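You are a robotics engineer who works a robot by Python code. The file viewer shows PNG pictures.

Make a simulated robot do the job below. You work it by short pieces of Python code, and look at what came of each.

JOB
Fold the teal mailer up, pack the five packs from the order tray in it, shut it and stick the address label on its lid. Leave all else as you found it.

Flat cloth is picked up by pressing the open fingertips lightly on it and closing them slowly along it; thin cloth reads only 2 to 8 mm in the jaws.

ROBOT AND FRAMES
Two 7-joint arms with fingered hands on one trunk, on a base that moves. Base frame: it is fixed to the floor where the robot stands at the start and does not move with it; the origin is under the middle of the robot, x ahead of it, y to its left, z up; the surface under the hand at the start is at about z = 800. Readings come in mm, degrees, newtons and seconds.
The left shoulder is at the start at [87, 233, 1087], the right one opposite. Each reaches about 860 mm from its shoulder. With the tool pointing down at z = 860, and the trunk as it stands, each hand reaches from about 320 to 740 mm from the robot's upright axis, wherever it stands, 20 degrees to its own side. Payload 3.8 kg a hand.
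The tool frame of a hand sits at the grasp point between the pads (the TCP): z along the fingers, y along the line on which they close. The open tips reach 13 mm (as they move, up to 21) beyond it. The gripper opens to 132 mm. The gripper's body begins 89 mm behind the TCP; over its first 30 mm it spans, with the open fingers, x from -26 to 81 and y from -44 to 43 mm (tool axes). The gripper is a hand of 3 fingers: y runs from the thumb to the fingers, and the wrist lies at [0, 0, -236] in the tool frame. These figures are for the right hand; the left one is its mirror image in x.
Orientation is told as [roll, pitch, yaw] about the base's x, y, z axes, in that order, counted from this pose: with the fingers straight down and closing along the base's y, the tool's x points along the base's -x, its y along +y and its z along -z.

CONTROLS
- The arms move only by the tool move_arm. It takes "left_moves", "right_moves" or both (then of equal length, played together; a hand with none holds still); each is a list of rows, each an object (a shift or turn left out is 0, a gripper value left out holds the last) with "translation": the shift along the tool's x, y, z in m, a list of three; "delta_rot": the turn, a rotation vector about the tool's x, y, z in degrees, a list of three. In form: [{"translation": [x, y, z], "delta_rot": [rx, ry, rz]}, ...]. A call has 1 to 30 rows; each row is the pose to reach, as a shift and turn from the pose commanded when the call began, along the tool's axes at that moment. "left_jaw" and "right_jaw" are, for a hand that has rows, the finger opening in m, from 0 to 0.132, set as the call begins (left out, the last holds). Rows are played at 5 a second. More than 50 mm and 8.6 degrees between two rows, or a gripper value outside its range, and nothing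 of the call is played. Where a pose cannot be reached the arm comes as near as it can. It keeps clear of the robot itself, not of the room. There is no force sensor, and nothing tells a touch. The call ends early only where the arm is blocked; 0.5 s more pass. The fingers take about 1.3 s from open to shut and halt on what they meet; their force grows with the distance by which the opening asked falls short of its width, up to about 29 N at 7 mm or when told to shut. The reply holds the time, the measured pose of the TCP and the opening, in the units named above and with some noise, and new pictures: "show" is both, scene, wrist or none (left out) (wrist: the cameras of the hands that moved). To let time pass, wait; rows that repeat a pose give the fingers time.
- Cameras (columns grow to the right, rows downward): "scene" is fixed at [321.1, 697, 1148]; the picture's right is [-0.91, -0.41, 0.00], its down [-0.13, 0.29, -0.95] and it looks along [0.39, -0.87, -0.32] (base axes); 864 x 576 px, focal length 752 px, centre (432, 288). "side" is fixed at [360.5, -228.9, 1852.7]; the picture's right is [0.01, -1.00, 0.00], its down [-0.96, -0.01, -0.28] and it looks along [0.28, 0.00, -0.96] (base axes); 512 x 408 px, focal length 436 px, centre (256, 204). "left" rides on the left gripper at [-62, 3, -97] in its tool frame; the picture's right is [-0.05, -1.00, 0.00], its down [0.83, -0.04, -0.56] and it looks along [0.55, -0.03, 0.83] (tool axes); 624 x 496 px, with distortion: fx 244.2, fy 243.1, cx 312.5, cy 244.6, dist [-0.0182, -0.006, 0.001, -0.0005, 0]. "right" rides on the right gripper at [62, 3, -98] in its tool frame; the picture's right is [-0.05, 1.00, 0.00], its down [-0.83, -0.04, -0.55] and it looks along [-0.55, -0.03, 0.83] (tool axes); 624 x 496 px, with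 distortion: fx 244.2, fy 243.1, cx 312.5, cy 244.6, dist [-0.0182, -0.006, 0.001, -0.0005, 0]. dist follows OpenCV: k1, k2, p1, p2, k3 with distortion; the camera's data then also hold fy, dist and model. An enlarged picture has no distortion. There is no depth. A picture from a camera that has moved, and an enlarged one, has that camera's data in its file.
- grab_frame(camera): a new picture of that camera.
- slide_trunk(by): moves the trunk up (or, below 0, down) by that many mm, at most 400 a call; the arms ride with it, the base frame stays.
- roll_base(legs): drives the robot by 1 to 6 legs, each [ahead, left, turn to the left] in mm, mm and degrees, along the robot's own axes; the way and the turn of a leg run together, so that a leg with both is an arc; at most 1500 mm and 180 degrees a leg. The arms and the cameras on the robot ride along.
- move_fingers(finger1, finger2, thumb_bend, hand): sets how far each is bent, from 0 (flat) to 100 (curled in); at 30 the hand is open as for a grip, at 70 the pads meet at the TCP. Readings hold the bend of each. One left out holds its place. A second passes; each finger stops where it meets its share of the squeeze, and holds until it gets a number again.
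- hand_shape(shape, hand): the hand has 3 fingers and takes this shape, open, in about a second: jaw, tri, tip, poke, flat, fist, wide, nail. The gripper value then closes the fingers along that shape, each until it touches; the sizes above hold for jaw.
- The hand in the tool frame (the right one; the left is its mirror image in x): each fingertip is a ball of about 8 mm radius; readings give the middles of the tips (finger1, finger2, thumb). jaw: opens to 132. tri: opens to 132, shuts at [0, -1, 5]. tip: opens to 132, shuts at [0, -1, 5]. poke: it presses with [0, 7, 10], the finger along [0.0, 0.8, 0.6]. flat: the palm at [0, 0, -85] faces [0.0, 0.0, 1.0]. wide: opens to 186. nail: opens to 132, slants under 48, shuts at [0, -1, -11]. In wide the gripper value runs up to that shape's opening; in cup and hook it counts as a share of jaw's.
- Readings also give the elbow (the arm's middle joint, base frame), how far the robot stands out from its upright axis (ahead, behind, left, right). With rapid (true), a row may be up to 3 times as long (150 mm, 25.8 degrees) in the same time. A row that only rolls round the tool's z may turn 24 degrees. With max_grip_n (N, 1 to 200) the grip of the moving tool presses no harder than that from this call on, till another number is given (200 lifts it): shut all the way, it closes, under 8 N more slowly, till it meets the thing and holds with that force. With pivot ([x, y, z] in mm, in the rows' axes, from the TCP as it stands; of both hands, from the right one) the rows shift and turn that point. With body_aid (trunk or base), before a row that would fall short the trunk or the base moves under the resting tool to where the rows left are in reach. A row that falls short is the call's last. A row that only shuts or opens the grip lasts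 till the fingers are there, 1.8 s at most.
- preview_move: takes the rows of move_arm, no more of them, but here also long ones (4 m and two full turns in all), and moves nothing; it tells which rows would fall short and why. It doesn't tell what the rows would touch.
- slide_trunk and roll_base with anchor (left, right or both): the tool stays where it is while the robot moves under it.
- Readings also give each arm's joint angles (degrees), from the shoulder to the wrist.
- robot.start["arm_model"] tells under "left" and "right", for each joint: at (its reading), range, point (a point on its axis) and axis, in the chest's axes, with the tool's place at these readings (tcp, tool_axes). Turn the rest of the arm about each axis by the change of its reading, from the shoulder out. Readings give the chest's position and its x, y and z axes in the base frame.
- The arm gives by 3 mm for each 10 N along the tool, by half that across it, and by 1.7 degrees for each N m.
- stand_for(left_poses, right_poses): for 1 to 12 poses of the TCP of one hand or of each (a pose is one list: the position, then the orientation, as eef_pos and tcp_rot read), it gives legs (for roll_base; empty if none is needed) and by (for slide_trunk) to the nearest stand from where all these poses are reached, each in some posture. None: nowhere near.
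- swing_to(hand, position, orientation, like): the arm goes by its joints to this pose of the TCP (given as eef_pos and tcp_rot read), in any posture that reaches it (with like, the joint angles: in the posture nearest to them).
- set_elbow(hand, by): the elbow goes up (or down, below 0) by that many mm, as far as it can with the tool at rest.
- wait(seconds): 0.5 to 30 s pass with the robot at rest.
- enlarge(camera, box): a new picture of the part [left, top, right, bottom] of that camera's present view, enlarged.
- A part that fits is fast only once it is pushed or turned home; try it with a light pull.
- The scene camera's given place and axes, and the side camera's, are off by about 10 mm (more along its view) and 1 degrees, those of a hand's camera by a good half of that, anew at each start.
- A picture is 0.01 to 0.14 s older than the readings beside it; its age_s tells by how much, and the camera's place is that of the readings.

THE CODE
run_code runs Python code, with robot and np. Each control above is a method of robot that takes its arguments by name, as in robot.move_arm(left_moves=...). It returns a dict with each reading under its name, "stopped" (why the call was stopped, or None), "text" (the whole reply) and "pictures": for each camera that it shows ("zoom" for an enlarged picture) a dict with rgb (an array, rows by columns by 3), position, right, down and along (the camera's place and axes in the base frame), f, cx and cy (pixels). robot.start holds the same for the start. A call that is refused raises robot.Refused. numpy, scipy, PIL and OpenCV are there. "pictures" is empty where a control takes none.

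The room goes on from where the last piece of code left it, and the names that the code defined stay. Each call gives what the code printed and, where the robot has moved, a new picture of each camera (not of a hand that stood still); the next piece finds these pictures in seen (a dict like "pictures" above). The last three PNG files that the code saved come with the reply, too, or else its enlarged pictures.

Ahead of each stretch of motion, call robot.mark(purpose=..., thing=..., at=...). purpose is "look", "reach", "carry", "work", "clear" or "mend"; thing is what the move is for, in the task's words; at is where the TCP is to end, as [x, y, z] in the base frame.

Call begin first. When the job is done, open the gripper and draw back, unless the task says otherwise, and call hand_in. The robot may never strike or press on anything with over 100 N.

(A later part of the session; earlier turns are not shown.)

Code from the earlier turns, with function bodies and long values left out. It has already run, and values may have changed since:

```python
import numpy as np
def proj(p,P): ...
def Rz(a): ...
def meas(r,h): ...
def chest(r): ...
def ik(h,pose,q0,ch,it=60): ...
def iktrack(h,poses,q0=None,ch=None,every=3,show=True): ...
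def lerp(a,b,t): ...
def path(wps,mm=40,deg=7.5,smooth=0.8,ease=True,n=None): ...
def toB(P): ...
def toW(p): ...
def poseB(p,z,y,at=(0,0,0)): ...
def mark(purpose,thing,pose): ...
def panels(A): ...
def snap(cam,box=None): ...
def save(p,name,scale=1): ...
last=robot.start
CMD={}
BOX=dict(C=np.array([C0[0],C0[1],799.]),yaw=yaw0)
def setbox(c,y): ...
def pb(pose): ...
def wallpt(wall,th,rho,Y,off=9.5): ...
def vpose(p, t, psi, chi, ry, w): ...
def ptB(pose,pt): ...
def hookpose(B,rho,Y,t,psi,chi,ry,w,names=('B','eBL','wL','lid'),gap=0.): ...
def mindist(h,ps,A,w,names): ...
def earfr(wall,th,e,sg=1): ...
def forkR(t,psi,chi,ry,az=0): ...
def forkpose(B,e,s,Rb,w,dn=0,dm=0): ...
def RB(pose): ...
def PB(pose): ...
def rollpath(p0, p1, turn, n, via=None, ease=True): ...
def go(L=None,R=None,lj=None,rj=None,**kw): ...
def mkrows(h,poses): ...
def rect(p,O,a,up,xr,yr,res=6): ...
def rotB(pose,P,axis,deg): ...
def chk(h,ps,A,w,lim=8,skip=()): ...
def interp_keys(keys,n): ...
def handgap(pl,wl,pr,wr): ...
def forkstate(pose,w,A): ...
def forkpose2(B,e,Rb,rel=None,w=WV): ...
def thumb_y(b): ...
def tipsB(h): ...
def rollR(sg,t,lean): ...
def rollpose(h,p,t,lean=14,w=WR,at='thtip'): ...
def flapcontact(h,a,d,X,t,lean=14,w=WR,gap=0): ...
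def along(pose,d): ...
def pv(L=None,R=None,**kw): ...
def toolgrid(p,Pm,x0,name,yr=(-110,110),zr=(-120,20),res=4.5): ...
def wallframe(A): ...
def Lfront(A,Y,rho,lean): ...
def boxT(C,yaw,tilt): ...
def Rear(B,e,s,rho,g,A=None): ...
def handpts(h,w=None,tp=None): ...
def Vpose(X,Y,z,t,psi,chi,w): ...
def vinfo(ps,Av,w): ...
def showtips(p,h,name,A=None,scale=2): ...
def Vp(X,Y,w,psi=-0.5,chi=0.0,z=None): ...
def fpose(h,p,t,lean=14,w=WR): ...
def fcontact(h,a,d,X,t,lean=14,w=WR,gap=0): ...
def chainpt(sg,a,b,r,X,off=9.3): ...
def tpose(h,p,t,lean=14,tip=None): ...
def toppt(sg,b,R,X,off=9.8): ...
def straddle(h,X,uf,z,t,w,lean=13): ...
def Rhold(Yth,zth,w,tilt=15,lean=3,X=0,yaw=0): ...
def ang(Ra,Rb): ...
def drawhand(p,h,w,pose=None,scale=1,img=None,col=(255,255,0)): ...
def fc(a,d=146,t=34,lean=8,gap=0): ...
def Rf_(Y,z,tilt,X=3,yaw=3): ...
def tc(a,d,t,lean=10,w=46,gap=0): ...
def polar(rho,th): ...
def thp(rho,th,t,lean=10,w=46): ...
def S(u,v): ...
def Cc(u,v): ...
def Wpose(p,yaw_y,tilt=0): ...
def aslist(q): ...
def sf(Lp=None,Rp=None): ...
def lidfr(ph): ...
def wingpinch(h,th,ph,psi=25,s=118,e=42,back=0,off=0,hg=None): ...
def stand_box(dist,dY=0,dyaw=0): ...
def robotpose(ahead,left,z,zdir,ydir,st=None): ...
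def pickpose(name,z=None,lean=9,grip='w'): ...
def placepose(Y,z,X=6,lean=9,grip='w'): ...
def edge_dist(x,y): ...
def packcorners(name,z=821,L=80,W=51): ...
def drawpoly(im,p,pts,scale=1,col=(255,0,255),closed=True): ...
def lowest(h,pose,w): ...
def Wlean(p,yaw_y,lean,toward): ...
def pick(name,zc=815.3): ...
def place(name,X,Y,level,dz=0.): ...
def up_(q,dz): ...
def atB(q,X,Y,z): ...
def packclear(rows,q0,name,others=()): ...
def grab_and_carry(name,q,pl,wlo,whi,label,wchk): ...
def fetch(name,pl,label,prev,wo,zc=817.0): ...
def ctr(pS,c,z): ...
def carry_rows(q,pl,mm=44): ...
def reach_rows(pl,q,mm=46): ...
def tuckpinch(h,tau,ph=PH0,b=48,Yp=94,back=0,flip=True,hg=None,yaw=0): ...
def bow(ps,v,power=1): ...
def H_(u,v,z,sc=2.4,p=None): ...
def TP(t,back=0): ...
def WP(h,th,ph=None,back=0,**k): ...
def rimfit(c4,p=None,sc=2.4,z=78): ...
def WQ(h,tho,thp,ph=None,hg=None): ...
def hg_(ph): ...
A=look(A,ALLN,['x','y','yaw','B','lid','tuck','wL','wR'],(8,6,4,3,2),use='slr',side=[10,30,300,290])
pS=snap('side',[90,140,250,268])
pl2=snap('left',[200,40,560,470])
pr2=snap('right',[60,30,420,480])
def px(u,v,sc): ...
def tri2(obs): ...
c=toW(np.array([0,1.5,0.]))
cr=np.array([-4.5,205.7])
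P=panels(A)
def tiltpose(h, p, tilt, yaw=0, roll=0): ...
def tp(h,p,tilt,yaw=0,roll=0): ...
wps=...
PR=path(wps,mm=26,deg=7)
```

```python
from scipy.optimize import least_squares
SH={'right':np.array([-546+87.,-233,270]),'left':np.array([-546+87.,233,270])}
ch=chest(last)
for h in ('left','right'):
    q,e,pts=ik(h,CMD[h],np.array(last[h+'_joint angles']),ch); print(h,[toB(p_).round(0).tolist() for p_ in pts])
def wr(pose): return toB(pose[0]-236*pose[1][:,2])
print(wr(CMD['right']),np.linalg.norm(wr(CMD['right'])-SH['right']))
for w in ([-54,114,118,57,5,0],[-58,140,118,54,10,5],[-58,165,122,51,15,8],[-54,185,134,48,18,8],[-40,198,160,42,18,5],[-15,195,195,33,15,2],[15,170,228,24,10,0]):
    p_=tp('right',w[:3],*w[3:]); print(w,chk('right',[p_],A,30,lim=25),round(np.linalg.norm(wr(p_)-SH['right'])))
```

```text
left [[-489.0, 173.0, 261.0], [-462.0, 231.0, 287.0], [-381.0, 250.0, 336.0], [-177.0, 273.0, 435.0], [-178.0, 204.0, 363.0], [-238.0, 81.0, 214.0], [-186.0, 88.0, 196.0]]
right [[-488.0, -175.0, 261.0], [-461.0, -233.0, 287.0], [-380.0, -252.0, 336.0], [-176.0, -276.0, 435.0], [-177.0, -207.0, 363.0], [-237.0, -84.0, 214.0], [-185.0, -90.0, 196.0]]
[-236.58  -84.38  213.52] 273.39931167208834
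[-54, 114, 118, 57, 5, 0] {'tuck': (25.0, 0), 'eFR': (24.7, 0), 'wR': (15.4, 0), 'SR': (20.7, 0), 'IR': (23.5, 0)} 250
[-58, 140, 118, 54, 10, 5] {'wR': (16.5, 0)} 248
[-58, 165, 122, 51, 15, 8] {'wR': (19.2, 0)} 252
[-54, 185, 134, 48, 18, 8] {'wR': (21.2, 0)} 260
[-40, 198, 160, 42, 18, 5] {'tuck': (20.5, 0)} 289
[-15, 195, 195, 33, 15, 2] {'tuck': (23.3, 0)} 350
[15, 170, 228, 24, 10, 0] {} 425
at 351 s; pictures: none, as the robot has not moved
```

```python
SH={'right':np.array([-461.,-233,287]),'left':np.array([-461.,233,287])}
EX=[[-32,112,128,62,6,-4],[-50,115,118,52,6,0],[-55,140,117,49,12,5],[-55,166,122,47,17,8],[-52,188,135,45,20,8],[-40,200,162,40,19,5],[-16,196,198,32,15,2],[14,168,230,23,9,0],[38,105,234,14,3,0],[42,62,212,10,0,0]]
for w in EX:
    p_=tp('right',w[:3],*w[3:]); print(w,chk('right',[p_],A,30,lim=25),round(np.linalg.norm(wr(p_)-SH['right'])))
PR=path([CMD['right']]+[tp('right',w[:3],*w[3:]) for w in EX],mm=30,deg=7)
print(len(PR))
for i,p_ in enumerate(PR): print(i,toB(p_[0]).round(0),chk('right',[p_],A,30,lim=22),round(np.linalg.norm(wr(p_)-SH['right'])))
print(pv(None,PR))
```

```text
[-32, 112, 128, 62, 6, -4] {'tuck': (19.3, 0), 'wR': (9.9, 0)} 268
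[-50, 115, 118, 52, 6, 0] {'tuck': (17.5, 0), 'wR': (14.9, 0), 'SR': (21.2, 0), 'IR': (24.2, 0)} 266
[-55, 140, 117, 49, 12, 5] {'tuck': (23.3, 0), 'wR': (14.2, 0)} 266
[-55, 166, 122, 47, 17, 8] {'wR': (15.1, 0)} 268
[-52, 188, 135, 45, 20, 8] {'wR': (20.0, 0)} 272
[-40, 200, 162, 40, 19, 5] {'tuck': (20.5, 0)} 295
[-16, 196, 198, 32, 15, 2] {} 350
[14, 168, 230, 23, 9, 0] {} 424
[38, 105, 234, 14, 3, 0] {} 493
[42, 62, 212, 10, 0, 0] {'lid': (19.2, 0)} 517
15
0 [ -20. -110.  135.] {'tuck': (18.6, 0), 'wR': (4.7, 0)} 274
1 [ -32. -112.  128.] {'tuck': (19.5, 0), 'wR': (10.2, 0)} 268
2 [ -43. -117.  122.] {'tuck': (19.5, 0), 'wR': (15.0, 0)} 265
3 [ -51. -132.  119.] {'wR': (10.7, 0)} 265
4 [ -53. -156.  123.] {'wR': (10.5, 0)} 267
5 [ -50. -179.  135.] {'wR': (14.4, 0)} 274
6 [ -42. -193.  155.] {'tuck': (19.5, 0)} 291
7 [ -28. -196.  179.] {'tuck': (14.1, 0)} 321
8 [ -12. -189.  201.] {} 359
9 [   4. -175.  218.] {} 399
10 [  18. -154.  228.] {} 435
11 [  29. -128.  231.] {} 466
12 [  36. -101.  228.] {} 491
13 [ 41. -75. 218.] {'lid': (21.2, 0)} 509
14 [ 42. -62. 212.] {'lid': (19.2, 0)} 517
every row is in reach
at 351 s; pictures: scene, side
```

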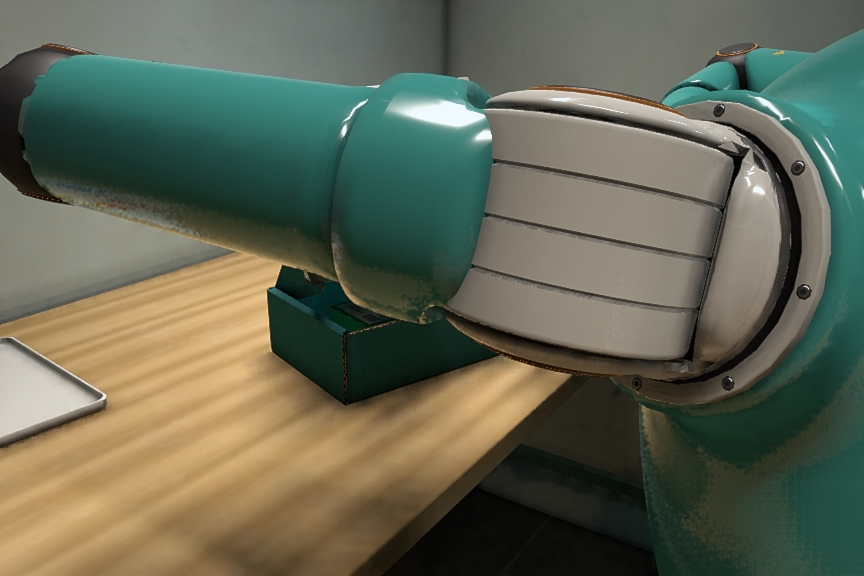

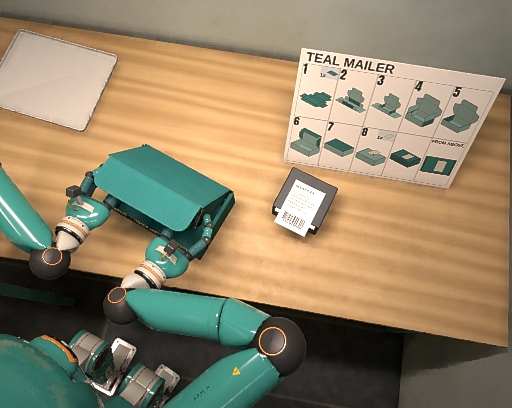

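```python
EX=[[-30,112,129,63,6,-5],[-46,114,121,55,6,-1],[-56,120,116,50,8,2],[-59,142,116,48,12,5],[-58,167,122,46,17,8],[-53,189,136,44,20,8],[-40,201,162,39,19,5],[-16,197,198,32,15,2],[14,168,230,23,9,0],[38,105,234,14,3,0],[42,62,212,10,0,0]]
E=[tp('right',w[:3],*w[3:]) for w in EX]
c0=CMD['right']
PR=[c0,c0,lerp(c0,E[0],.4),E[0],lerp(E[0],E[1],.6),lerp(E[1],E[2],.3),E[2],E[3],E[4],E[5],E[6]]
for i,p_ in enumerate(PR): print(i,toB(p_[0]).round(0),chk('right',[p_],A,30,lim=22),round(np.linalg.norm(wr(p_)-SH['right'])))
t=pv(None,PR); print(t)
if t.startswith('every'):
    mark('clear','right wing of the lid',PR[-1])
    go(None,PR,rj=30)
    print(pb(meas(last,'right')),np.round(last['right_joint angles']))
    pS=snap('side',[90,140,250,268]); save(pS,'a.png',2.0)
```

```text
0 [ -14. -109.  139.] {'tuck': (17.6, 0), 'wR': (3.7, 0)} 279
1 [ -14. -109.  139.] {'tuck': (17.6, 0), 'wR': (3.7, 0)} 279
2 [ -20. -110.  135.] {'tuck': (18.7, 0), 'wR': (4.8, 0)} 274
3 [ -30. -112.  129.] {'tuck': (19.5, 0), 'wR': (10.1, 0)} 269
4 [ -40. -113.  124.] {'tuck': (19.7, 0), 'wR': (10.8, 0)} 265
5 [ -49. -116.  120.] {'tuck': (19.1, 0), 'wR': (15.1, 0)} 265
6 [ -56. -120.  116.] {'tuck': (18.6, 0)} 266
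7 [ -59. -142.  116.] {'wR': (18.3, 0)} 264
8 [ -58. -167.  122.] {'wR': (17.6, 0)} 267
9 [ -53. -189.  136.] {'wR': (21.6, 0)} 274
10 [ -40. -201.  162.] {'tuck': (21.3, 0)} 298
every row is in reach
P[ -41.2 -202.2  161.8] x[ 0.76 -0.17  0.63] y[-0.26 -0.97  0.05] z[ 0.6  -0.2  -0.78] [ 126.   76.  -84.  134. -112.   92.   11.]
at 354 s; pictures: scene, right, side, a.png
```

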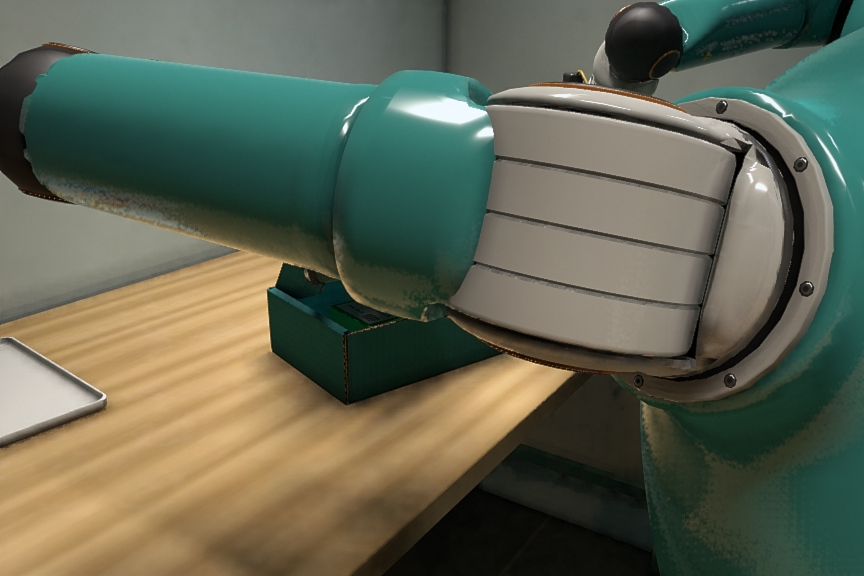

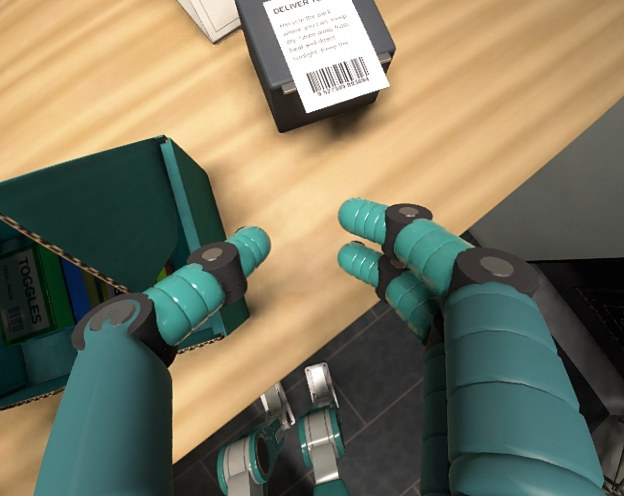

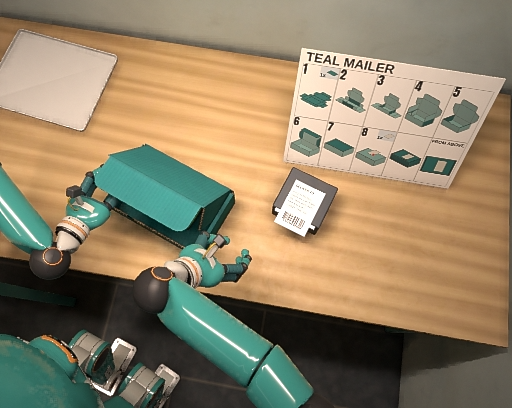

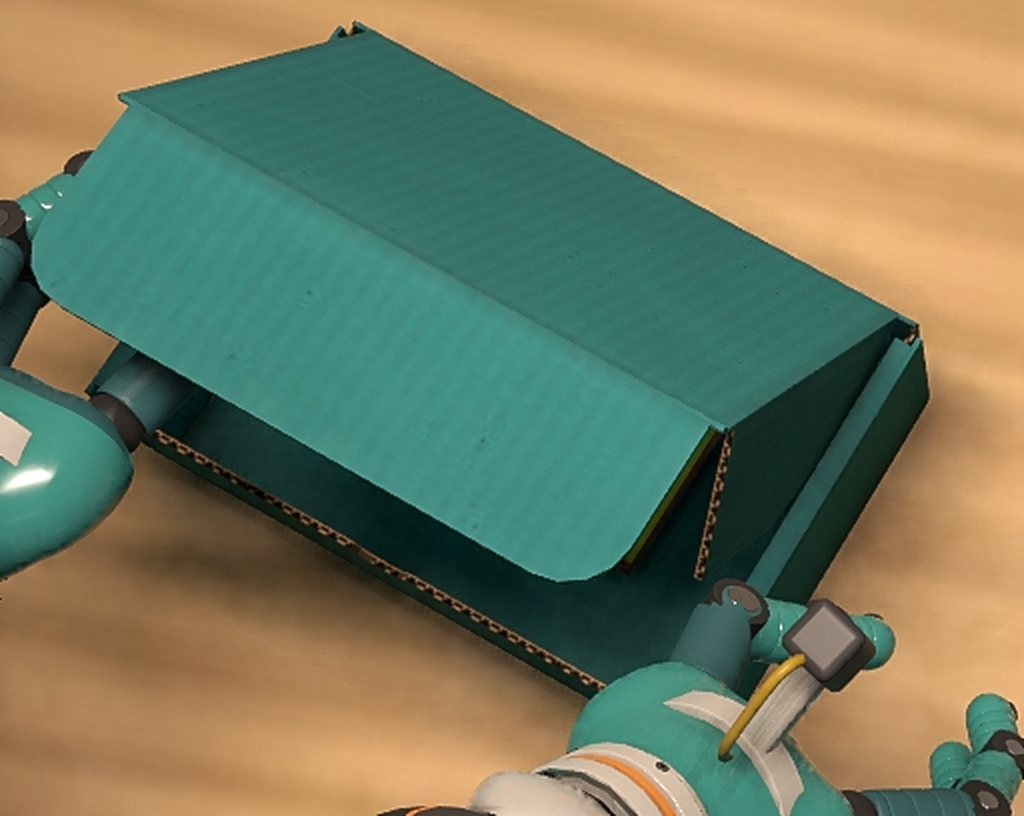

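```python
pLab1=snap('right',[220,0,420,150])
HINGE=np.array([84.6,77.0])
def touch(h,R_,Pb,nb,w=0,depth=0):
    # pose with rotation R_ such that the hand touches the plane (point Pb, outward normal nb; box frame) at Pb; depth>0 presses in
    P,n=handpts(h,w); Rb=Rz(BOX['yaw']).T@R_
    m=P[:,2]>-30
    Q=P[m,:3]@Rb.T; d=Q@nb-P[m,3]; i=np.argmin(d)
    c=Q[i]-nb*P[m,3][i]
    c[1]=0
    return (toW(np.array(Pb)-c-nb*depth),R_), np.array(n)[m][i]
def lidpt(ph,s,Y):
    u,n=lidfr(ph); return np.array([HINGE[0],Y,HINGE[1]])+u*s-n*1.5, -n
def LP(ph,s=135,Y=-60,tilt=10,depth=0,h='right'):
    Pb,nb=lidpt(ph,s,Y); R_=tiltpose(h,[0,0,0],tilt)[1]
    return touch(h,R_,Pb,nb,0,depth)[0]
for ph in (35,45,55,65,75,90):
    Pb,nb=lidpt(ph,135,-60); T,nm=touch('right',tiltpose('right',[0,0,0],10)[1],Pb,nb); print(ph,toB(T[0]).round(1),nm)
T=LP(35.0)
wps=[CMD['right'],E[7],E[8],tp('right',[38,105,236],14,3,0),LP(35,depth=-18),T]
PR=path(wps,mm=34,deg=7)
PR=PR[:-1]+[lerp(PR[-2],PR[-1],.6),PR[-1]]
for i,p_ in enumerate(PR): print(i,toB(p_[0]).round(0),chk('right',[p_],A,20 if i<3 else 0,lim=22))
print(pv(None,PR))
```

```text
35 [ 25.9 -60.  200. ] f2tip
45 [  6.8 -60.  186.2] f2tip
55 [-14.6 -60.  173. ] f2nail
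65 [-26.9 -60.  152.9] f2nail
75 [-35.5 -60.  131. ] f2nail
90 [-41.  -60.   96.2] f2nail
0 [ -31. -198.  175.] {'tuck': (18.1, 0)}
1 [ -12. -190.  200.] {}
2 [   6. -172.  219.] {}
3 [  20. -147.  230.] {}
4 [  31. -118.  232.] {}
5 [ 37. -89. 224.] {'lid': (21.2, 0)}
6 [ 32. -68. 209.] {'lid': (8.8, 0), 'tuck': (13.8, 0), 'wR': (21.6, 0)}
7 [ 28. -63. 204.] {'lid': (2.9, 0), 'tuck': (9.0, 0), 'wR': (21.1, 0)}
8 [ 26. -60. 200.] {'lid': (-0.9, 0), 'tuck': (6.2, 0), 'wR': (21.4, 0)}
every row is in reach
at 354 s; pictures: scene, side, 937_zoom.png
```

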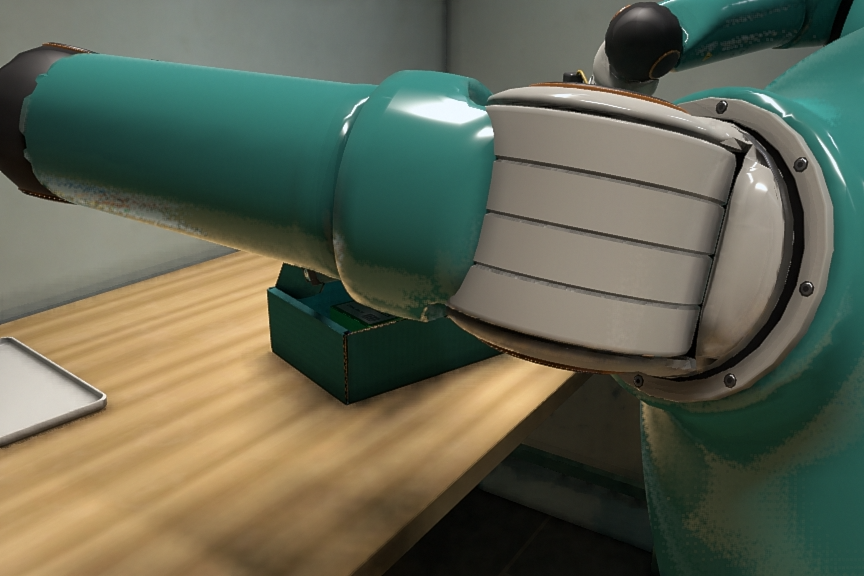

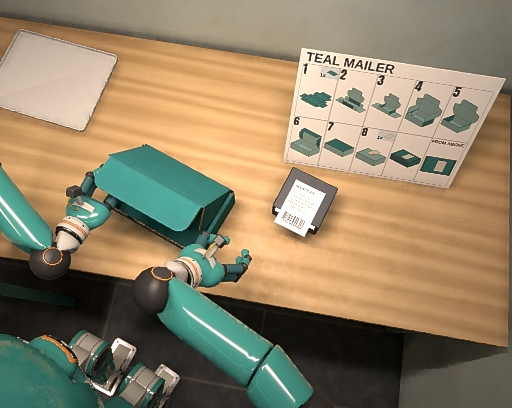

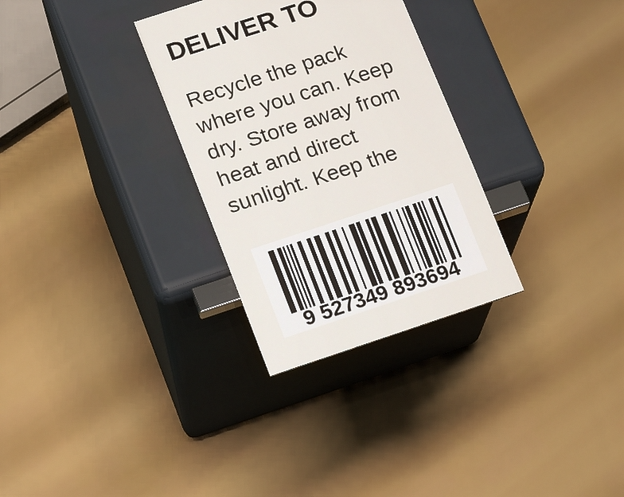

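```python
T=LP(35.2,s=130,tilt=8)
wps=[CMD['right'],E[7],E[8],tp('right',[40,105,236],14,3,0),LP(35,s=132,tilt=8,depth=-20),T]
PR=path(wps,mm=34,deg=7)
PR=PR[:-1]+[lerp(PR[-2],PR[-1],.6),PR[-1]]
print(chk('right',PR[:-2],A,10,lim=22))
mark('reach','lid of the teal mailer',T)
go(None,PR,rj=0)
print(pb(meas(last,'right')),pb(T),np.round(last['right_joint angles']),last['right_grip_width'])
pS=snap('side',[90,130,250,258]); save(pS,'a.png',2.0)
```

```text
{'tuck': (15.9, 6), 'lid': (9.1, 6), 'wR': (20.5, 6)}
P[ 28.7 -62.2 194.6] x[ 0.99 -0.    0.14] y[-0. -1. -0.] z[ 0.14  0.   -0.99] P[ 28.6 -60.  195.3] x[ 0.99 -0.    0.14] y[-0. -1.  0.] z[ 0.14 -0.   -0.99] [130.  48. -78.  82. -80.  93. -27.] 0.0
at 356 s; pictures: scene, right, side, a.png
```

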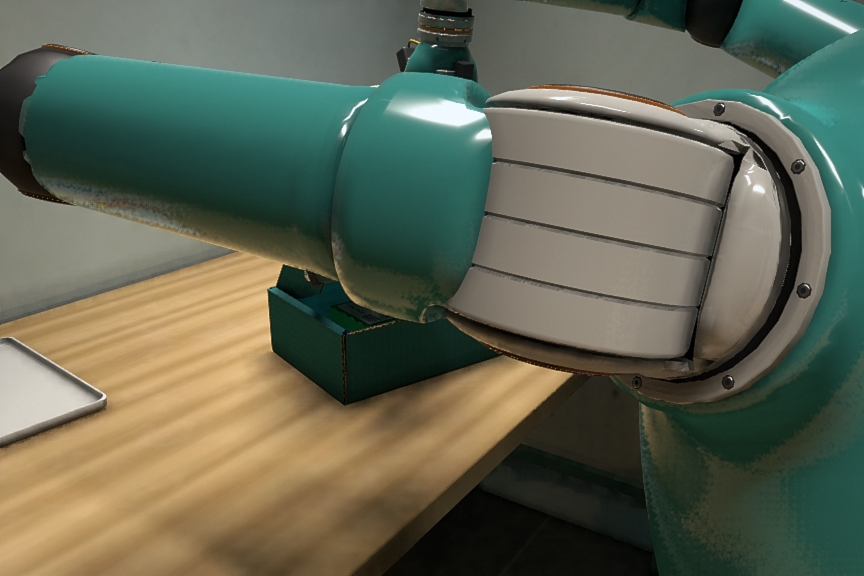

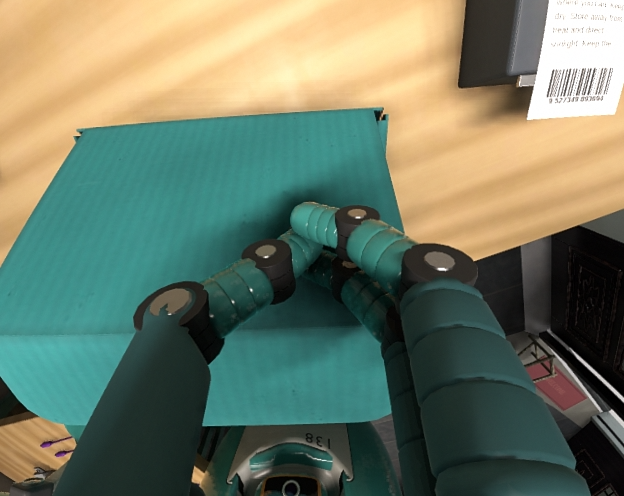

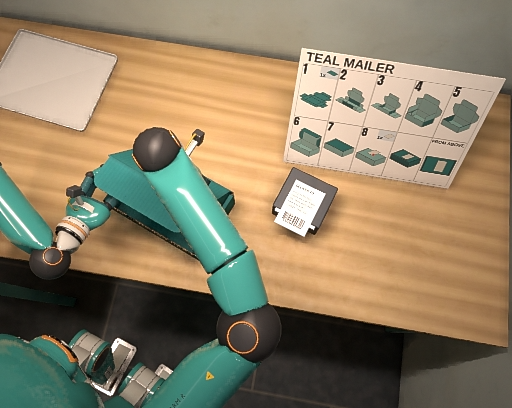

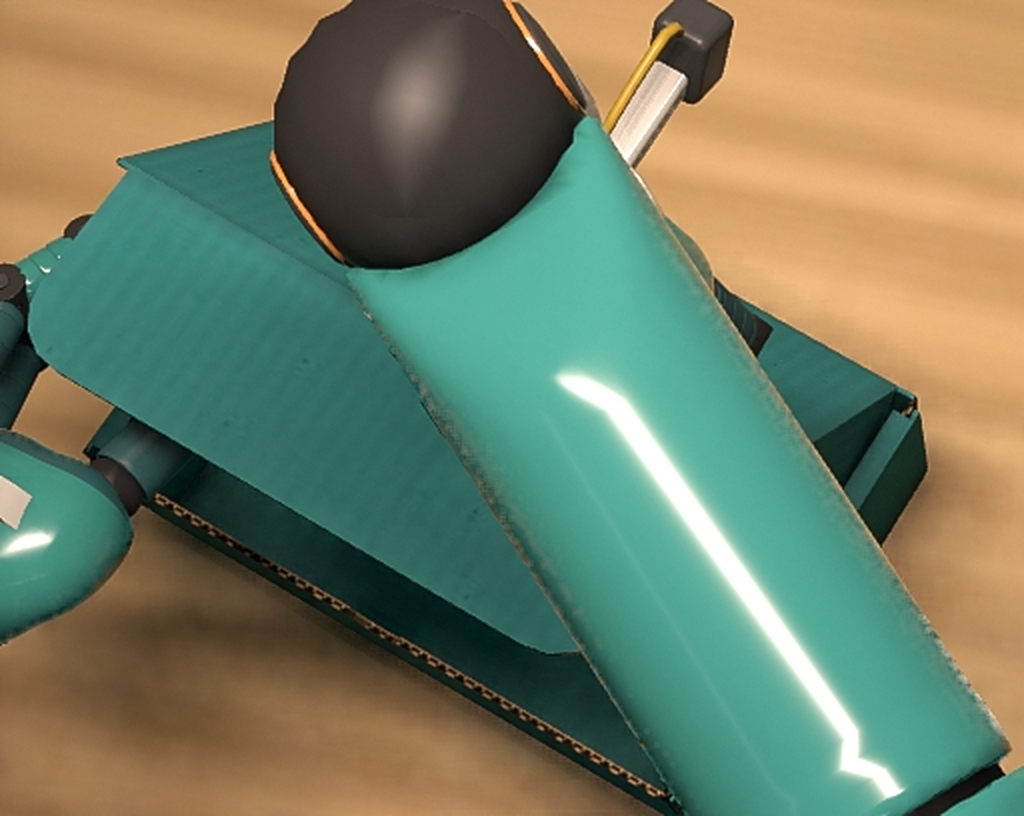

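```python
def tuckpt(ph,t,b,Y):
    u,n=lidfr(ph); cr=np.array([HINGE[0],Y,HINGE[1]])+u*159
    u2,n2=lidfr(ph+t); return cr+u2*b-n2*1.5,-n2
def TK(ph,t,b=50,Y=60,tilt=22,depth=0,name=False):
    Pb,nb=tuckpt(ph,t,b,Y); R_=tiltpose('left',[0,0,0],tilt)[1]
    o=touch('left',R_,Pb,nb,0,depth); return o if name else o[0]
def Aof(ph,t): 
    a=dict(A); a.update(B=88.,lid=ph+2,tuck=t,wL=88,wR=88); return a
for ph,t,b in ((48,52,50),(48,65,50),(48,80,50),(48,95,50),(50,110,50),(57,110,45),(64,110,38),(70,106,30),(74,102,22)):
    T,nm=TK(ph,t,b,name=True); Rr=LP(ph,130,-60,8)
    e=tuckpt(ph,t,70,0)[0]
    q,er,_=ik('left',T,np.array([126,60,-80,110,-100,95,-15.]),chest(last))
    print(ph,t,toB(T[0]).round(0),nm,'edge',e.round(0),chk('left',[T],Aof(ph,t),0,lim=20),np.round(handgap(T,0,Rr,0)),np.round(q),round(er,1))
EL=[tp('left',w[:3],*w[3:]) for w in EX[:7]]
c0=CMD['left']
PL=[c0,c0,lerp(c0,EL[0],.4),EL[0],lerp(EL[0],EL[1],.6),lerp(EL[1],EL[2],.3),EL[2],EL[3],EL[4],EL[5],EL[6]]
A2=Aof(35.3,52)
for i,p_ in enumerate(PL): print(i,toB(p_[0]).round(0),chk('left',[p_],A2,30,lim=22),round(np.linalg.norm(wr(p_)-SH['left'])))
print(pv(PL,None))
```

```text
48 52 [-77.  60. 195.] f2nail edge [-103.    0.  173.] {'tuck': (-0.7, 0)} 66.0 [130.  57. -72. 119. -89.  93.   1.] 0.0
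48 65 [-97.  60. 175.] f1nail edge [-99.   0. 157.] {'tuck': (-0.9, 0)} 74.0 [128.  57. -72. 124. -91.  92.   6.] 0.0
48 80 [-91.  60. 164.] f1nail edge [-90.   0. 141.] {'tuck': (-0.9, 0)} 73.0 [127.  57. -73. 124. -93.  92.   5.] 0.0
48 95 [-83.  60. 154.] f1nail edge [-77.   0. 128.] {'tuck': (-0.9, 0)} 69.0 [125.  56. -73. 123. -95.  91.   5.] 0.0
50 110 [-76.  60. 136.] f1tip edge [-63.   0. 114.] {'tuck': (-0.9, 0)} 67.0 [123.  56. -74. 123. -98.  90.   4.] 0.0
57 110 [-81.  60. 122.] f1tip edge [-66.   0.  96.] {'tuck': (-0.9, 0)} 64.0 [121.  55. -75. 124. -99.  90.   6.] 0.0
64 110 [-85.  60. 110.] f1tip edge [-67.   0.  77.] {'F': (14.3, 0), 'lid': (14.6, 0), 'tuck': (-0.9, 0)} 63.0 [ 120.   55.  -75.  125. -101.   90.    7.] 0.0
70 106 [-89.  60. 102.] f1tip edge [-71.   0.  62.] {'F': (11.1, 0), 'lid': (9.6, 0), 'tuck': (-0.9, 0)} 62.0 [ 119.   55.  -76.  126. -102.   89.    8.] 0.1
74 102 [-92.  60. 100.] f1tip edge [-75.   0.  51.] {'F': (9.2, 0), 'lid': (5.5, 0), 'tuck': (-0.9, 0)} 61.0 [ 119.   55.  -76.  127. -103.   89.    9.] 0.1
0 [-15. 109. 139.] {'tuck': (18.1, 0), 'wL': (2.1, 0)} 280
1 [-15. 109. 139.] {'tuck': (18.1, 0), 'wL': (2.1, 0)} 280
2 [-21. 110. 135.] {'tuck': (19.1, 0), 'wL': (3.4, 0)} 275
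3 [-30. 112. 129.] {'tuck': (19.7, 0), 'wL': (8.5, 0)} 269
4 [-40. 113. 124.] {'tuck': (19.9, 0), 'wL': (9.7, 0)} 265
5 [-49. 116. 120.] {'tuck': (19.4, 0), 'wL': (13.5, 0)} 265
6 [-56. 120. 116.] {'tuck': (18.8, 0), 'wL': (20.5, 0)} 266
7 [-59. 142. 116.] {'wL': (16.9, 0)} 264
8 [-58. 167. 122.] {'wL': (15.9, 0)} 267
9 [-53. 189. 136.] {'wL': (20.8, 0)} 274
10 [-40. 201. 162.] {'tuck': (20.5, 0)} 298
every row is in reach
at 356 s; pictures: scene, side
```

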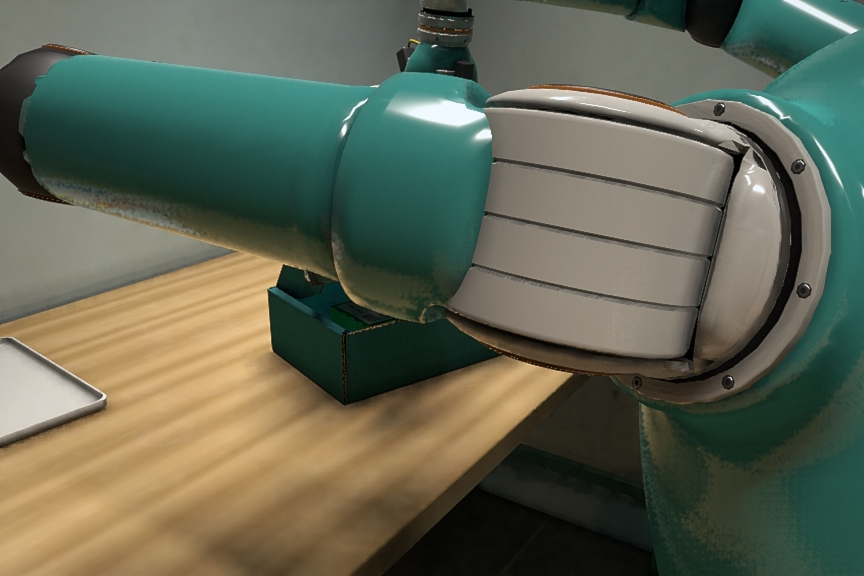

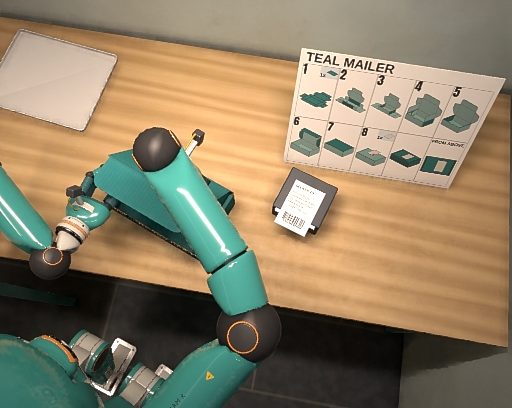

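```python
mark('clear','left wing of the lid',PL[-1])
go(PL,None,lj=32)
print(pb(meas(last,'left')),np.round(last['left_joint angles']),pb(meas(last,'right')))
pS=snap('side',[90,130,250,258]); save(pS,'a.png',2.0)
```

```text
P[-38.9 200.3 162.7] x[-0.76 -0.17 -0.63] y[-0.26  0.96  0.05] z[ 0.6   0.2  -0.78] [ 128.   75.  -85.  134. -112.   91.   11.] P[ 28.7 -61.9 194.9] x[ 0.99 -0.    0.14] y[-0.   -1.   -0.01] z[ 0.14  0.   -0.99]
at 361 s; pictures: scene, left, side, a.png
```

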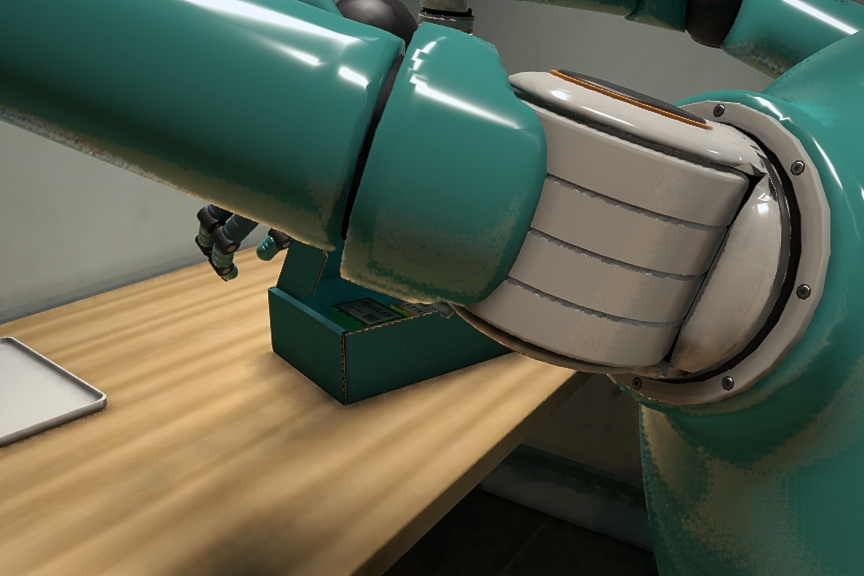

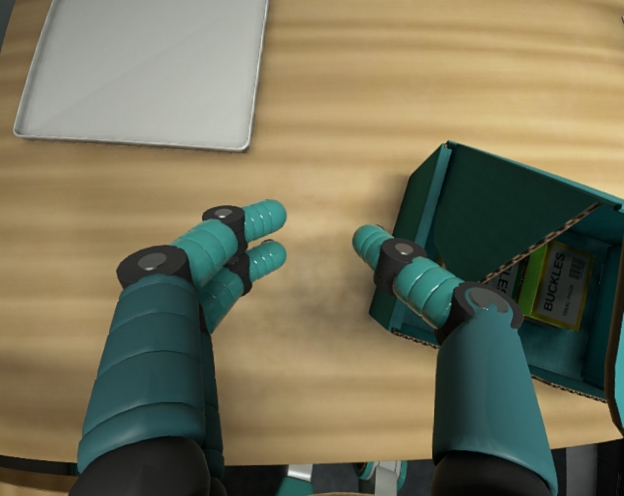

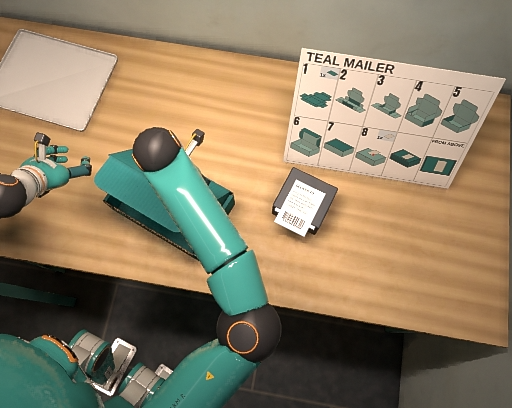

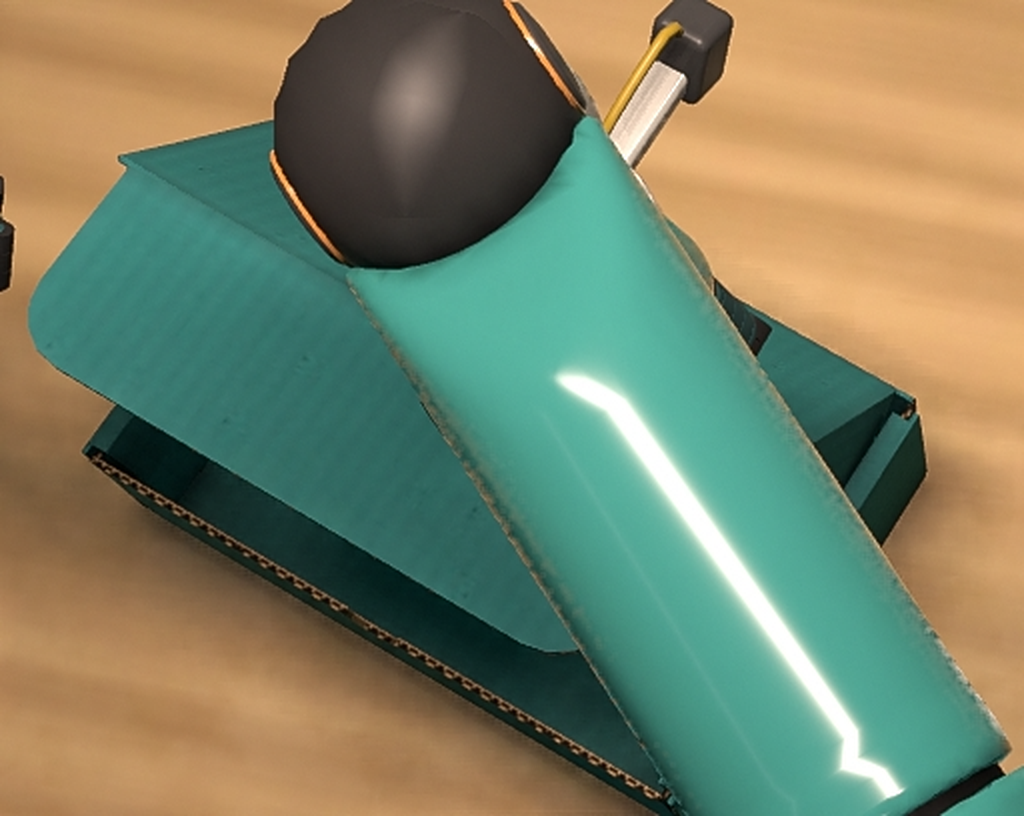

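```python
TL=tp('left',[-86,60,208],22)
PL=path([CMD['left'],tp('left',[-48,197,198],33,15,2),tp('left',[-68,165,230],26,8,0),tp('left',[-84,100,226],22,2,0),TL],mm=28,deg=6)
n=len(PL); print(n)
phs=[35.2+(48-35.2)*min(1,(i+1)/(n-2)) for i in range(n)]
PR=[LP(ph,130,-60,8) for ph in phs]
for i,p_ in enumerate(PL): print(i,toB(p_[0]).round(0),chk('left',[p_],Aof(phs[i],52),25 if i<3 else 0,lim=25),chk('left',[p_],Aof(35,52),25 if i<3 else 0,lim=25),round(handgap(p_,0,PR[i],0)))
t=pv(PL,PR); print(t)
```

```text
9
0 [-43. 199. 174.] {'tuck': (17.6, 0)} {'tuck': (17.5, 0)} 156
1 [-50. 192. 195.] {} {'tuck': (21.8, 0)} 150
2 [-58. 180. 212.] {} {} 143
3 [-66. 162. 224.] {} {} 135
4 [-74. 141. 227.] {} {'tuck': (18.3, 0)} 120
5 [-79. 117. 226.] {} {'tuck': (1.2, 0)} 103
6 [-83.  94. 221.] {} {'tuck': (-2.3, 0)} 88
7 [-85.  71. 213.] {'tuck': (17.7, 0)} {'tuck': (-8.3, 0)} 78
8 [-86.  60. 208.] {'tuck': (13.1, 0)} {'tuck': (-9.2, 0)} 71
every row is in reach
at 361 s; pictures: scene, side
```

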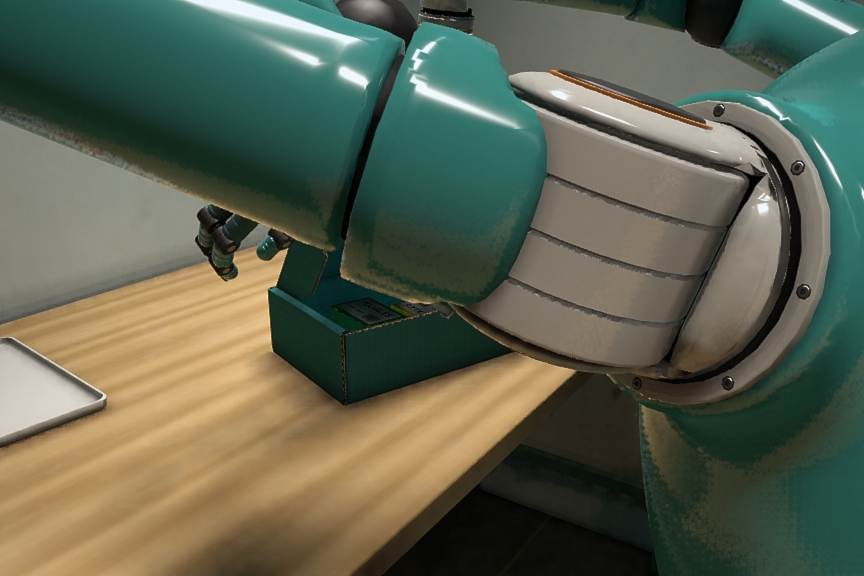

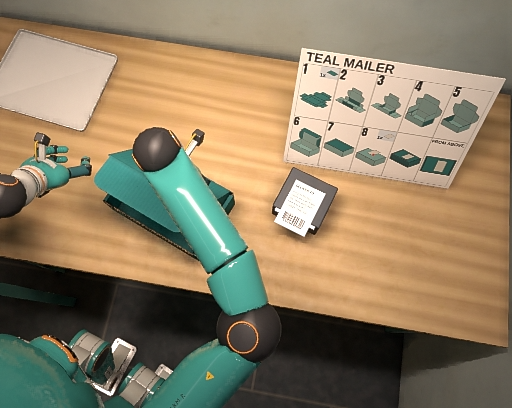

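```python
TL=tp('left',[-88,60,216],22)
PL=path([CMD['left'],tp('left',[-48,200,200],33,15,2),tp('left',[-68,168,236],26,8,0),tp('left',[-84,100,236],22,2,0),TL],mm=28,deg=6)
n=len(PL); print(n)
phs=[35.2+(48-35.2)*min(1,(i+1)/(n-3)) for i in range(n)]
PR=[LP(ph,130,-60,8) for ph in phs]
mark('work','lid and tuck flap of the teal mailer',TL)
go(PL,PR,lj=0)
print(pb(meas(last,'left')),np.round(last['left_joint angles']),pb(meas(last,'right')),pb(PR[-1]))
pS=snap('side',[90,130,250,258]); save(pS,'a.png',2.0)
pc=snap('scene',[230,200,560,420]); save(pc,'b.png',1.2)
```

```text
9
P[-88.3  59.6 215.3] x[-0.93  0.   -0.37] y[0. 1. 0.] z[ 0.37  0.   -0.93] [138.  59. -77. 119. -84.  90.   1.] P[  5.8 -59.6 176.8] x[ 0.99 -0.    0.14] y[-0. -1. -0.] z[ 0.14  0.   -0.99] P[  5.5 -60.  177.7] x[ 0.99 -0.    0.14] y[-0. -1.  0.] z[ 0.14 -0.   -0.99]
at 365 s; pictures: scene, right, left, side, a.png, b.png
```

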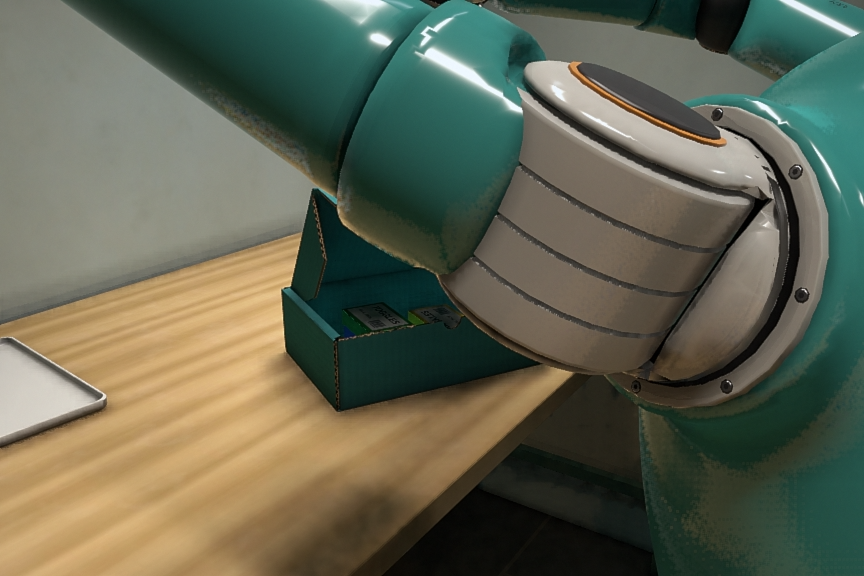

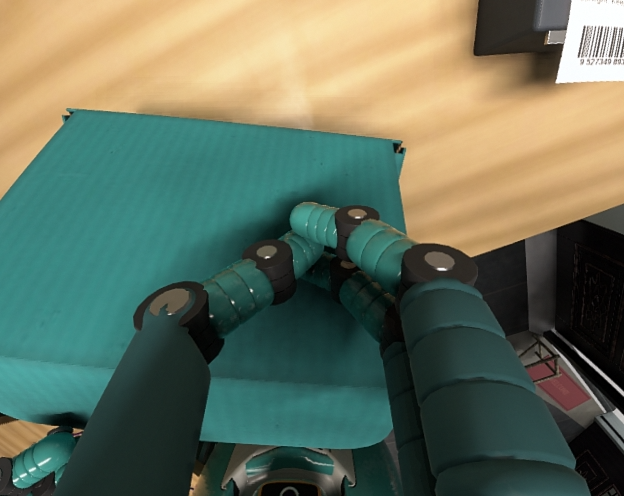

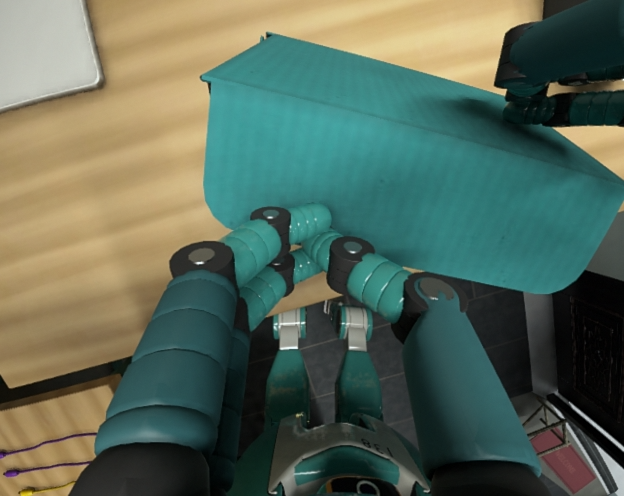

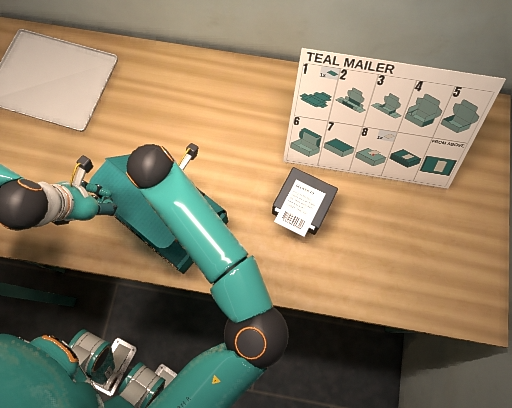

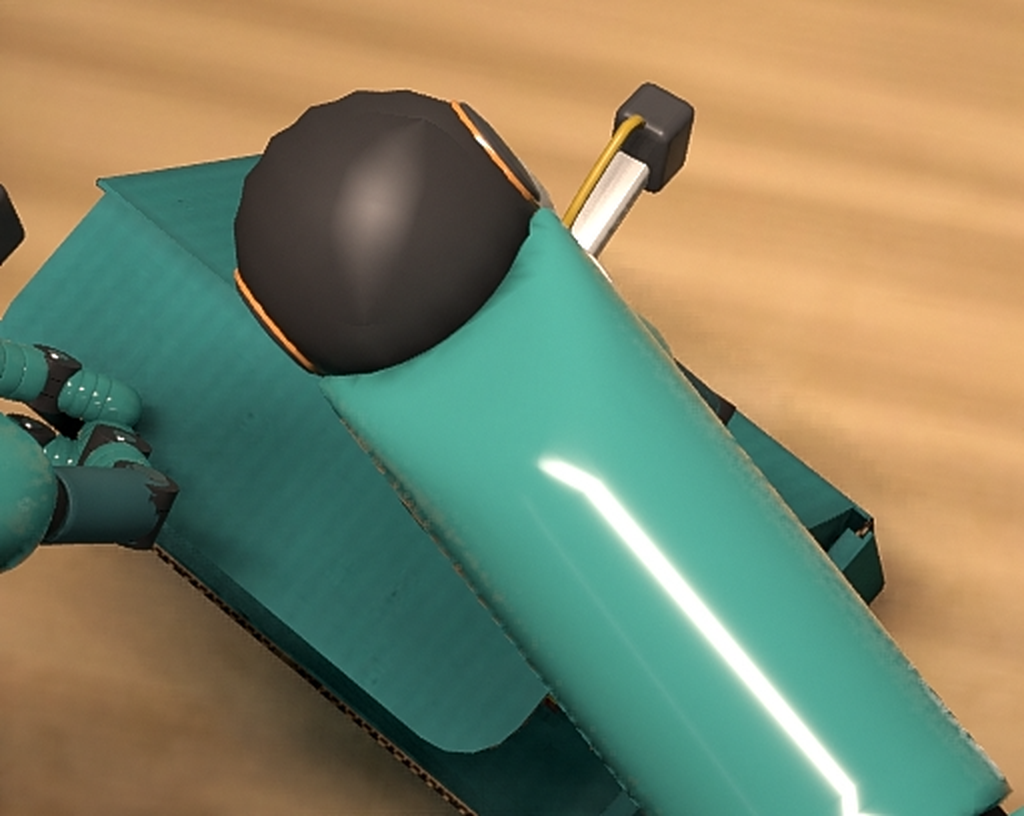

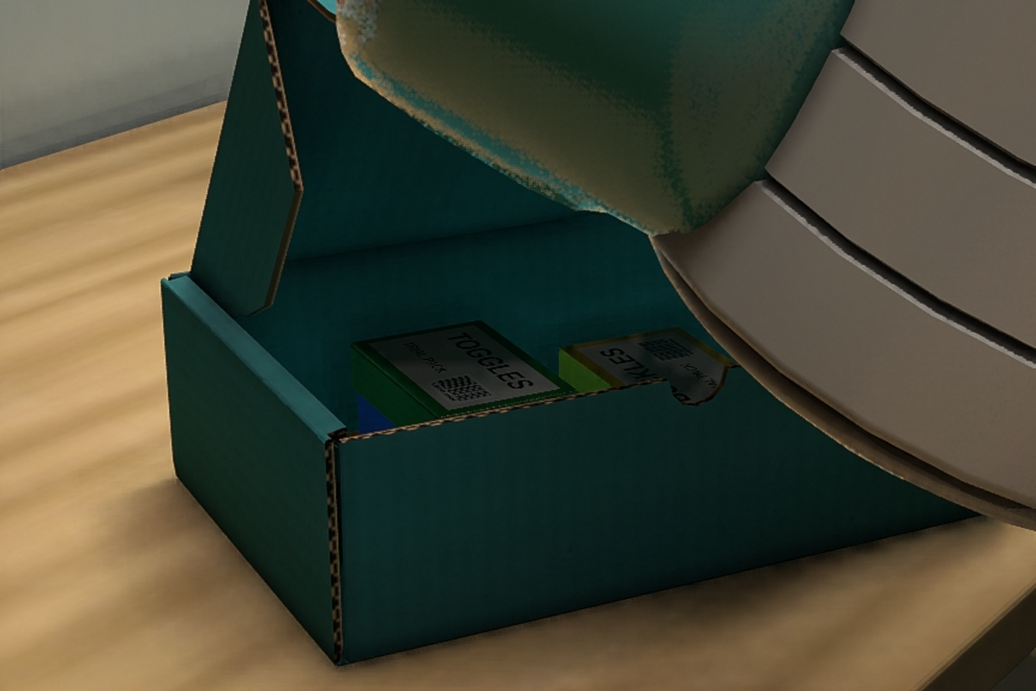

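```python
pll=snap('left'); prr=snap('right')
pl2=snap('left',[180,10,624,330]); pr2=snap('right',[0,90,460,460])
save(pl2,'b.png',1.6); save(pr2,'c.png',1.6)
pc2=snap('scene',[260,170,560,420]); save(pc2,'a.png',1.3)
print(pl2['rgb'].shape,pr2['rgb'].shape,pc2['rgb'].shape)
```

```text
(497, 624, 3) (497, 624, 3) (576, 864, 3)
at 370 s; pictures: b.png, c.png, a.png
```

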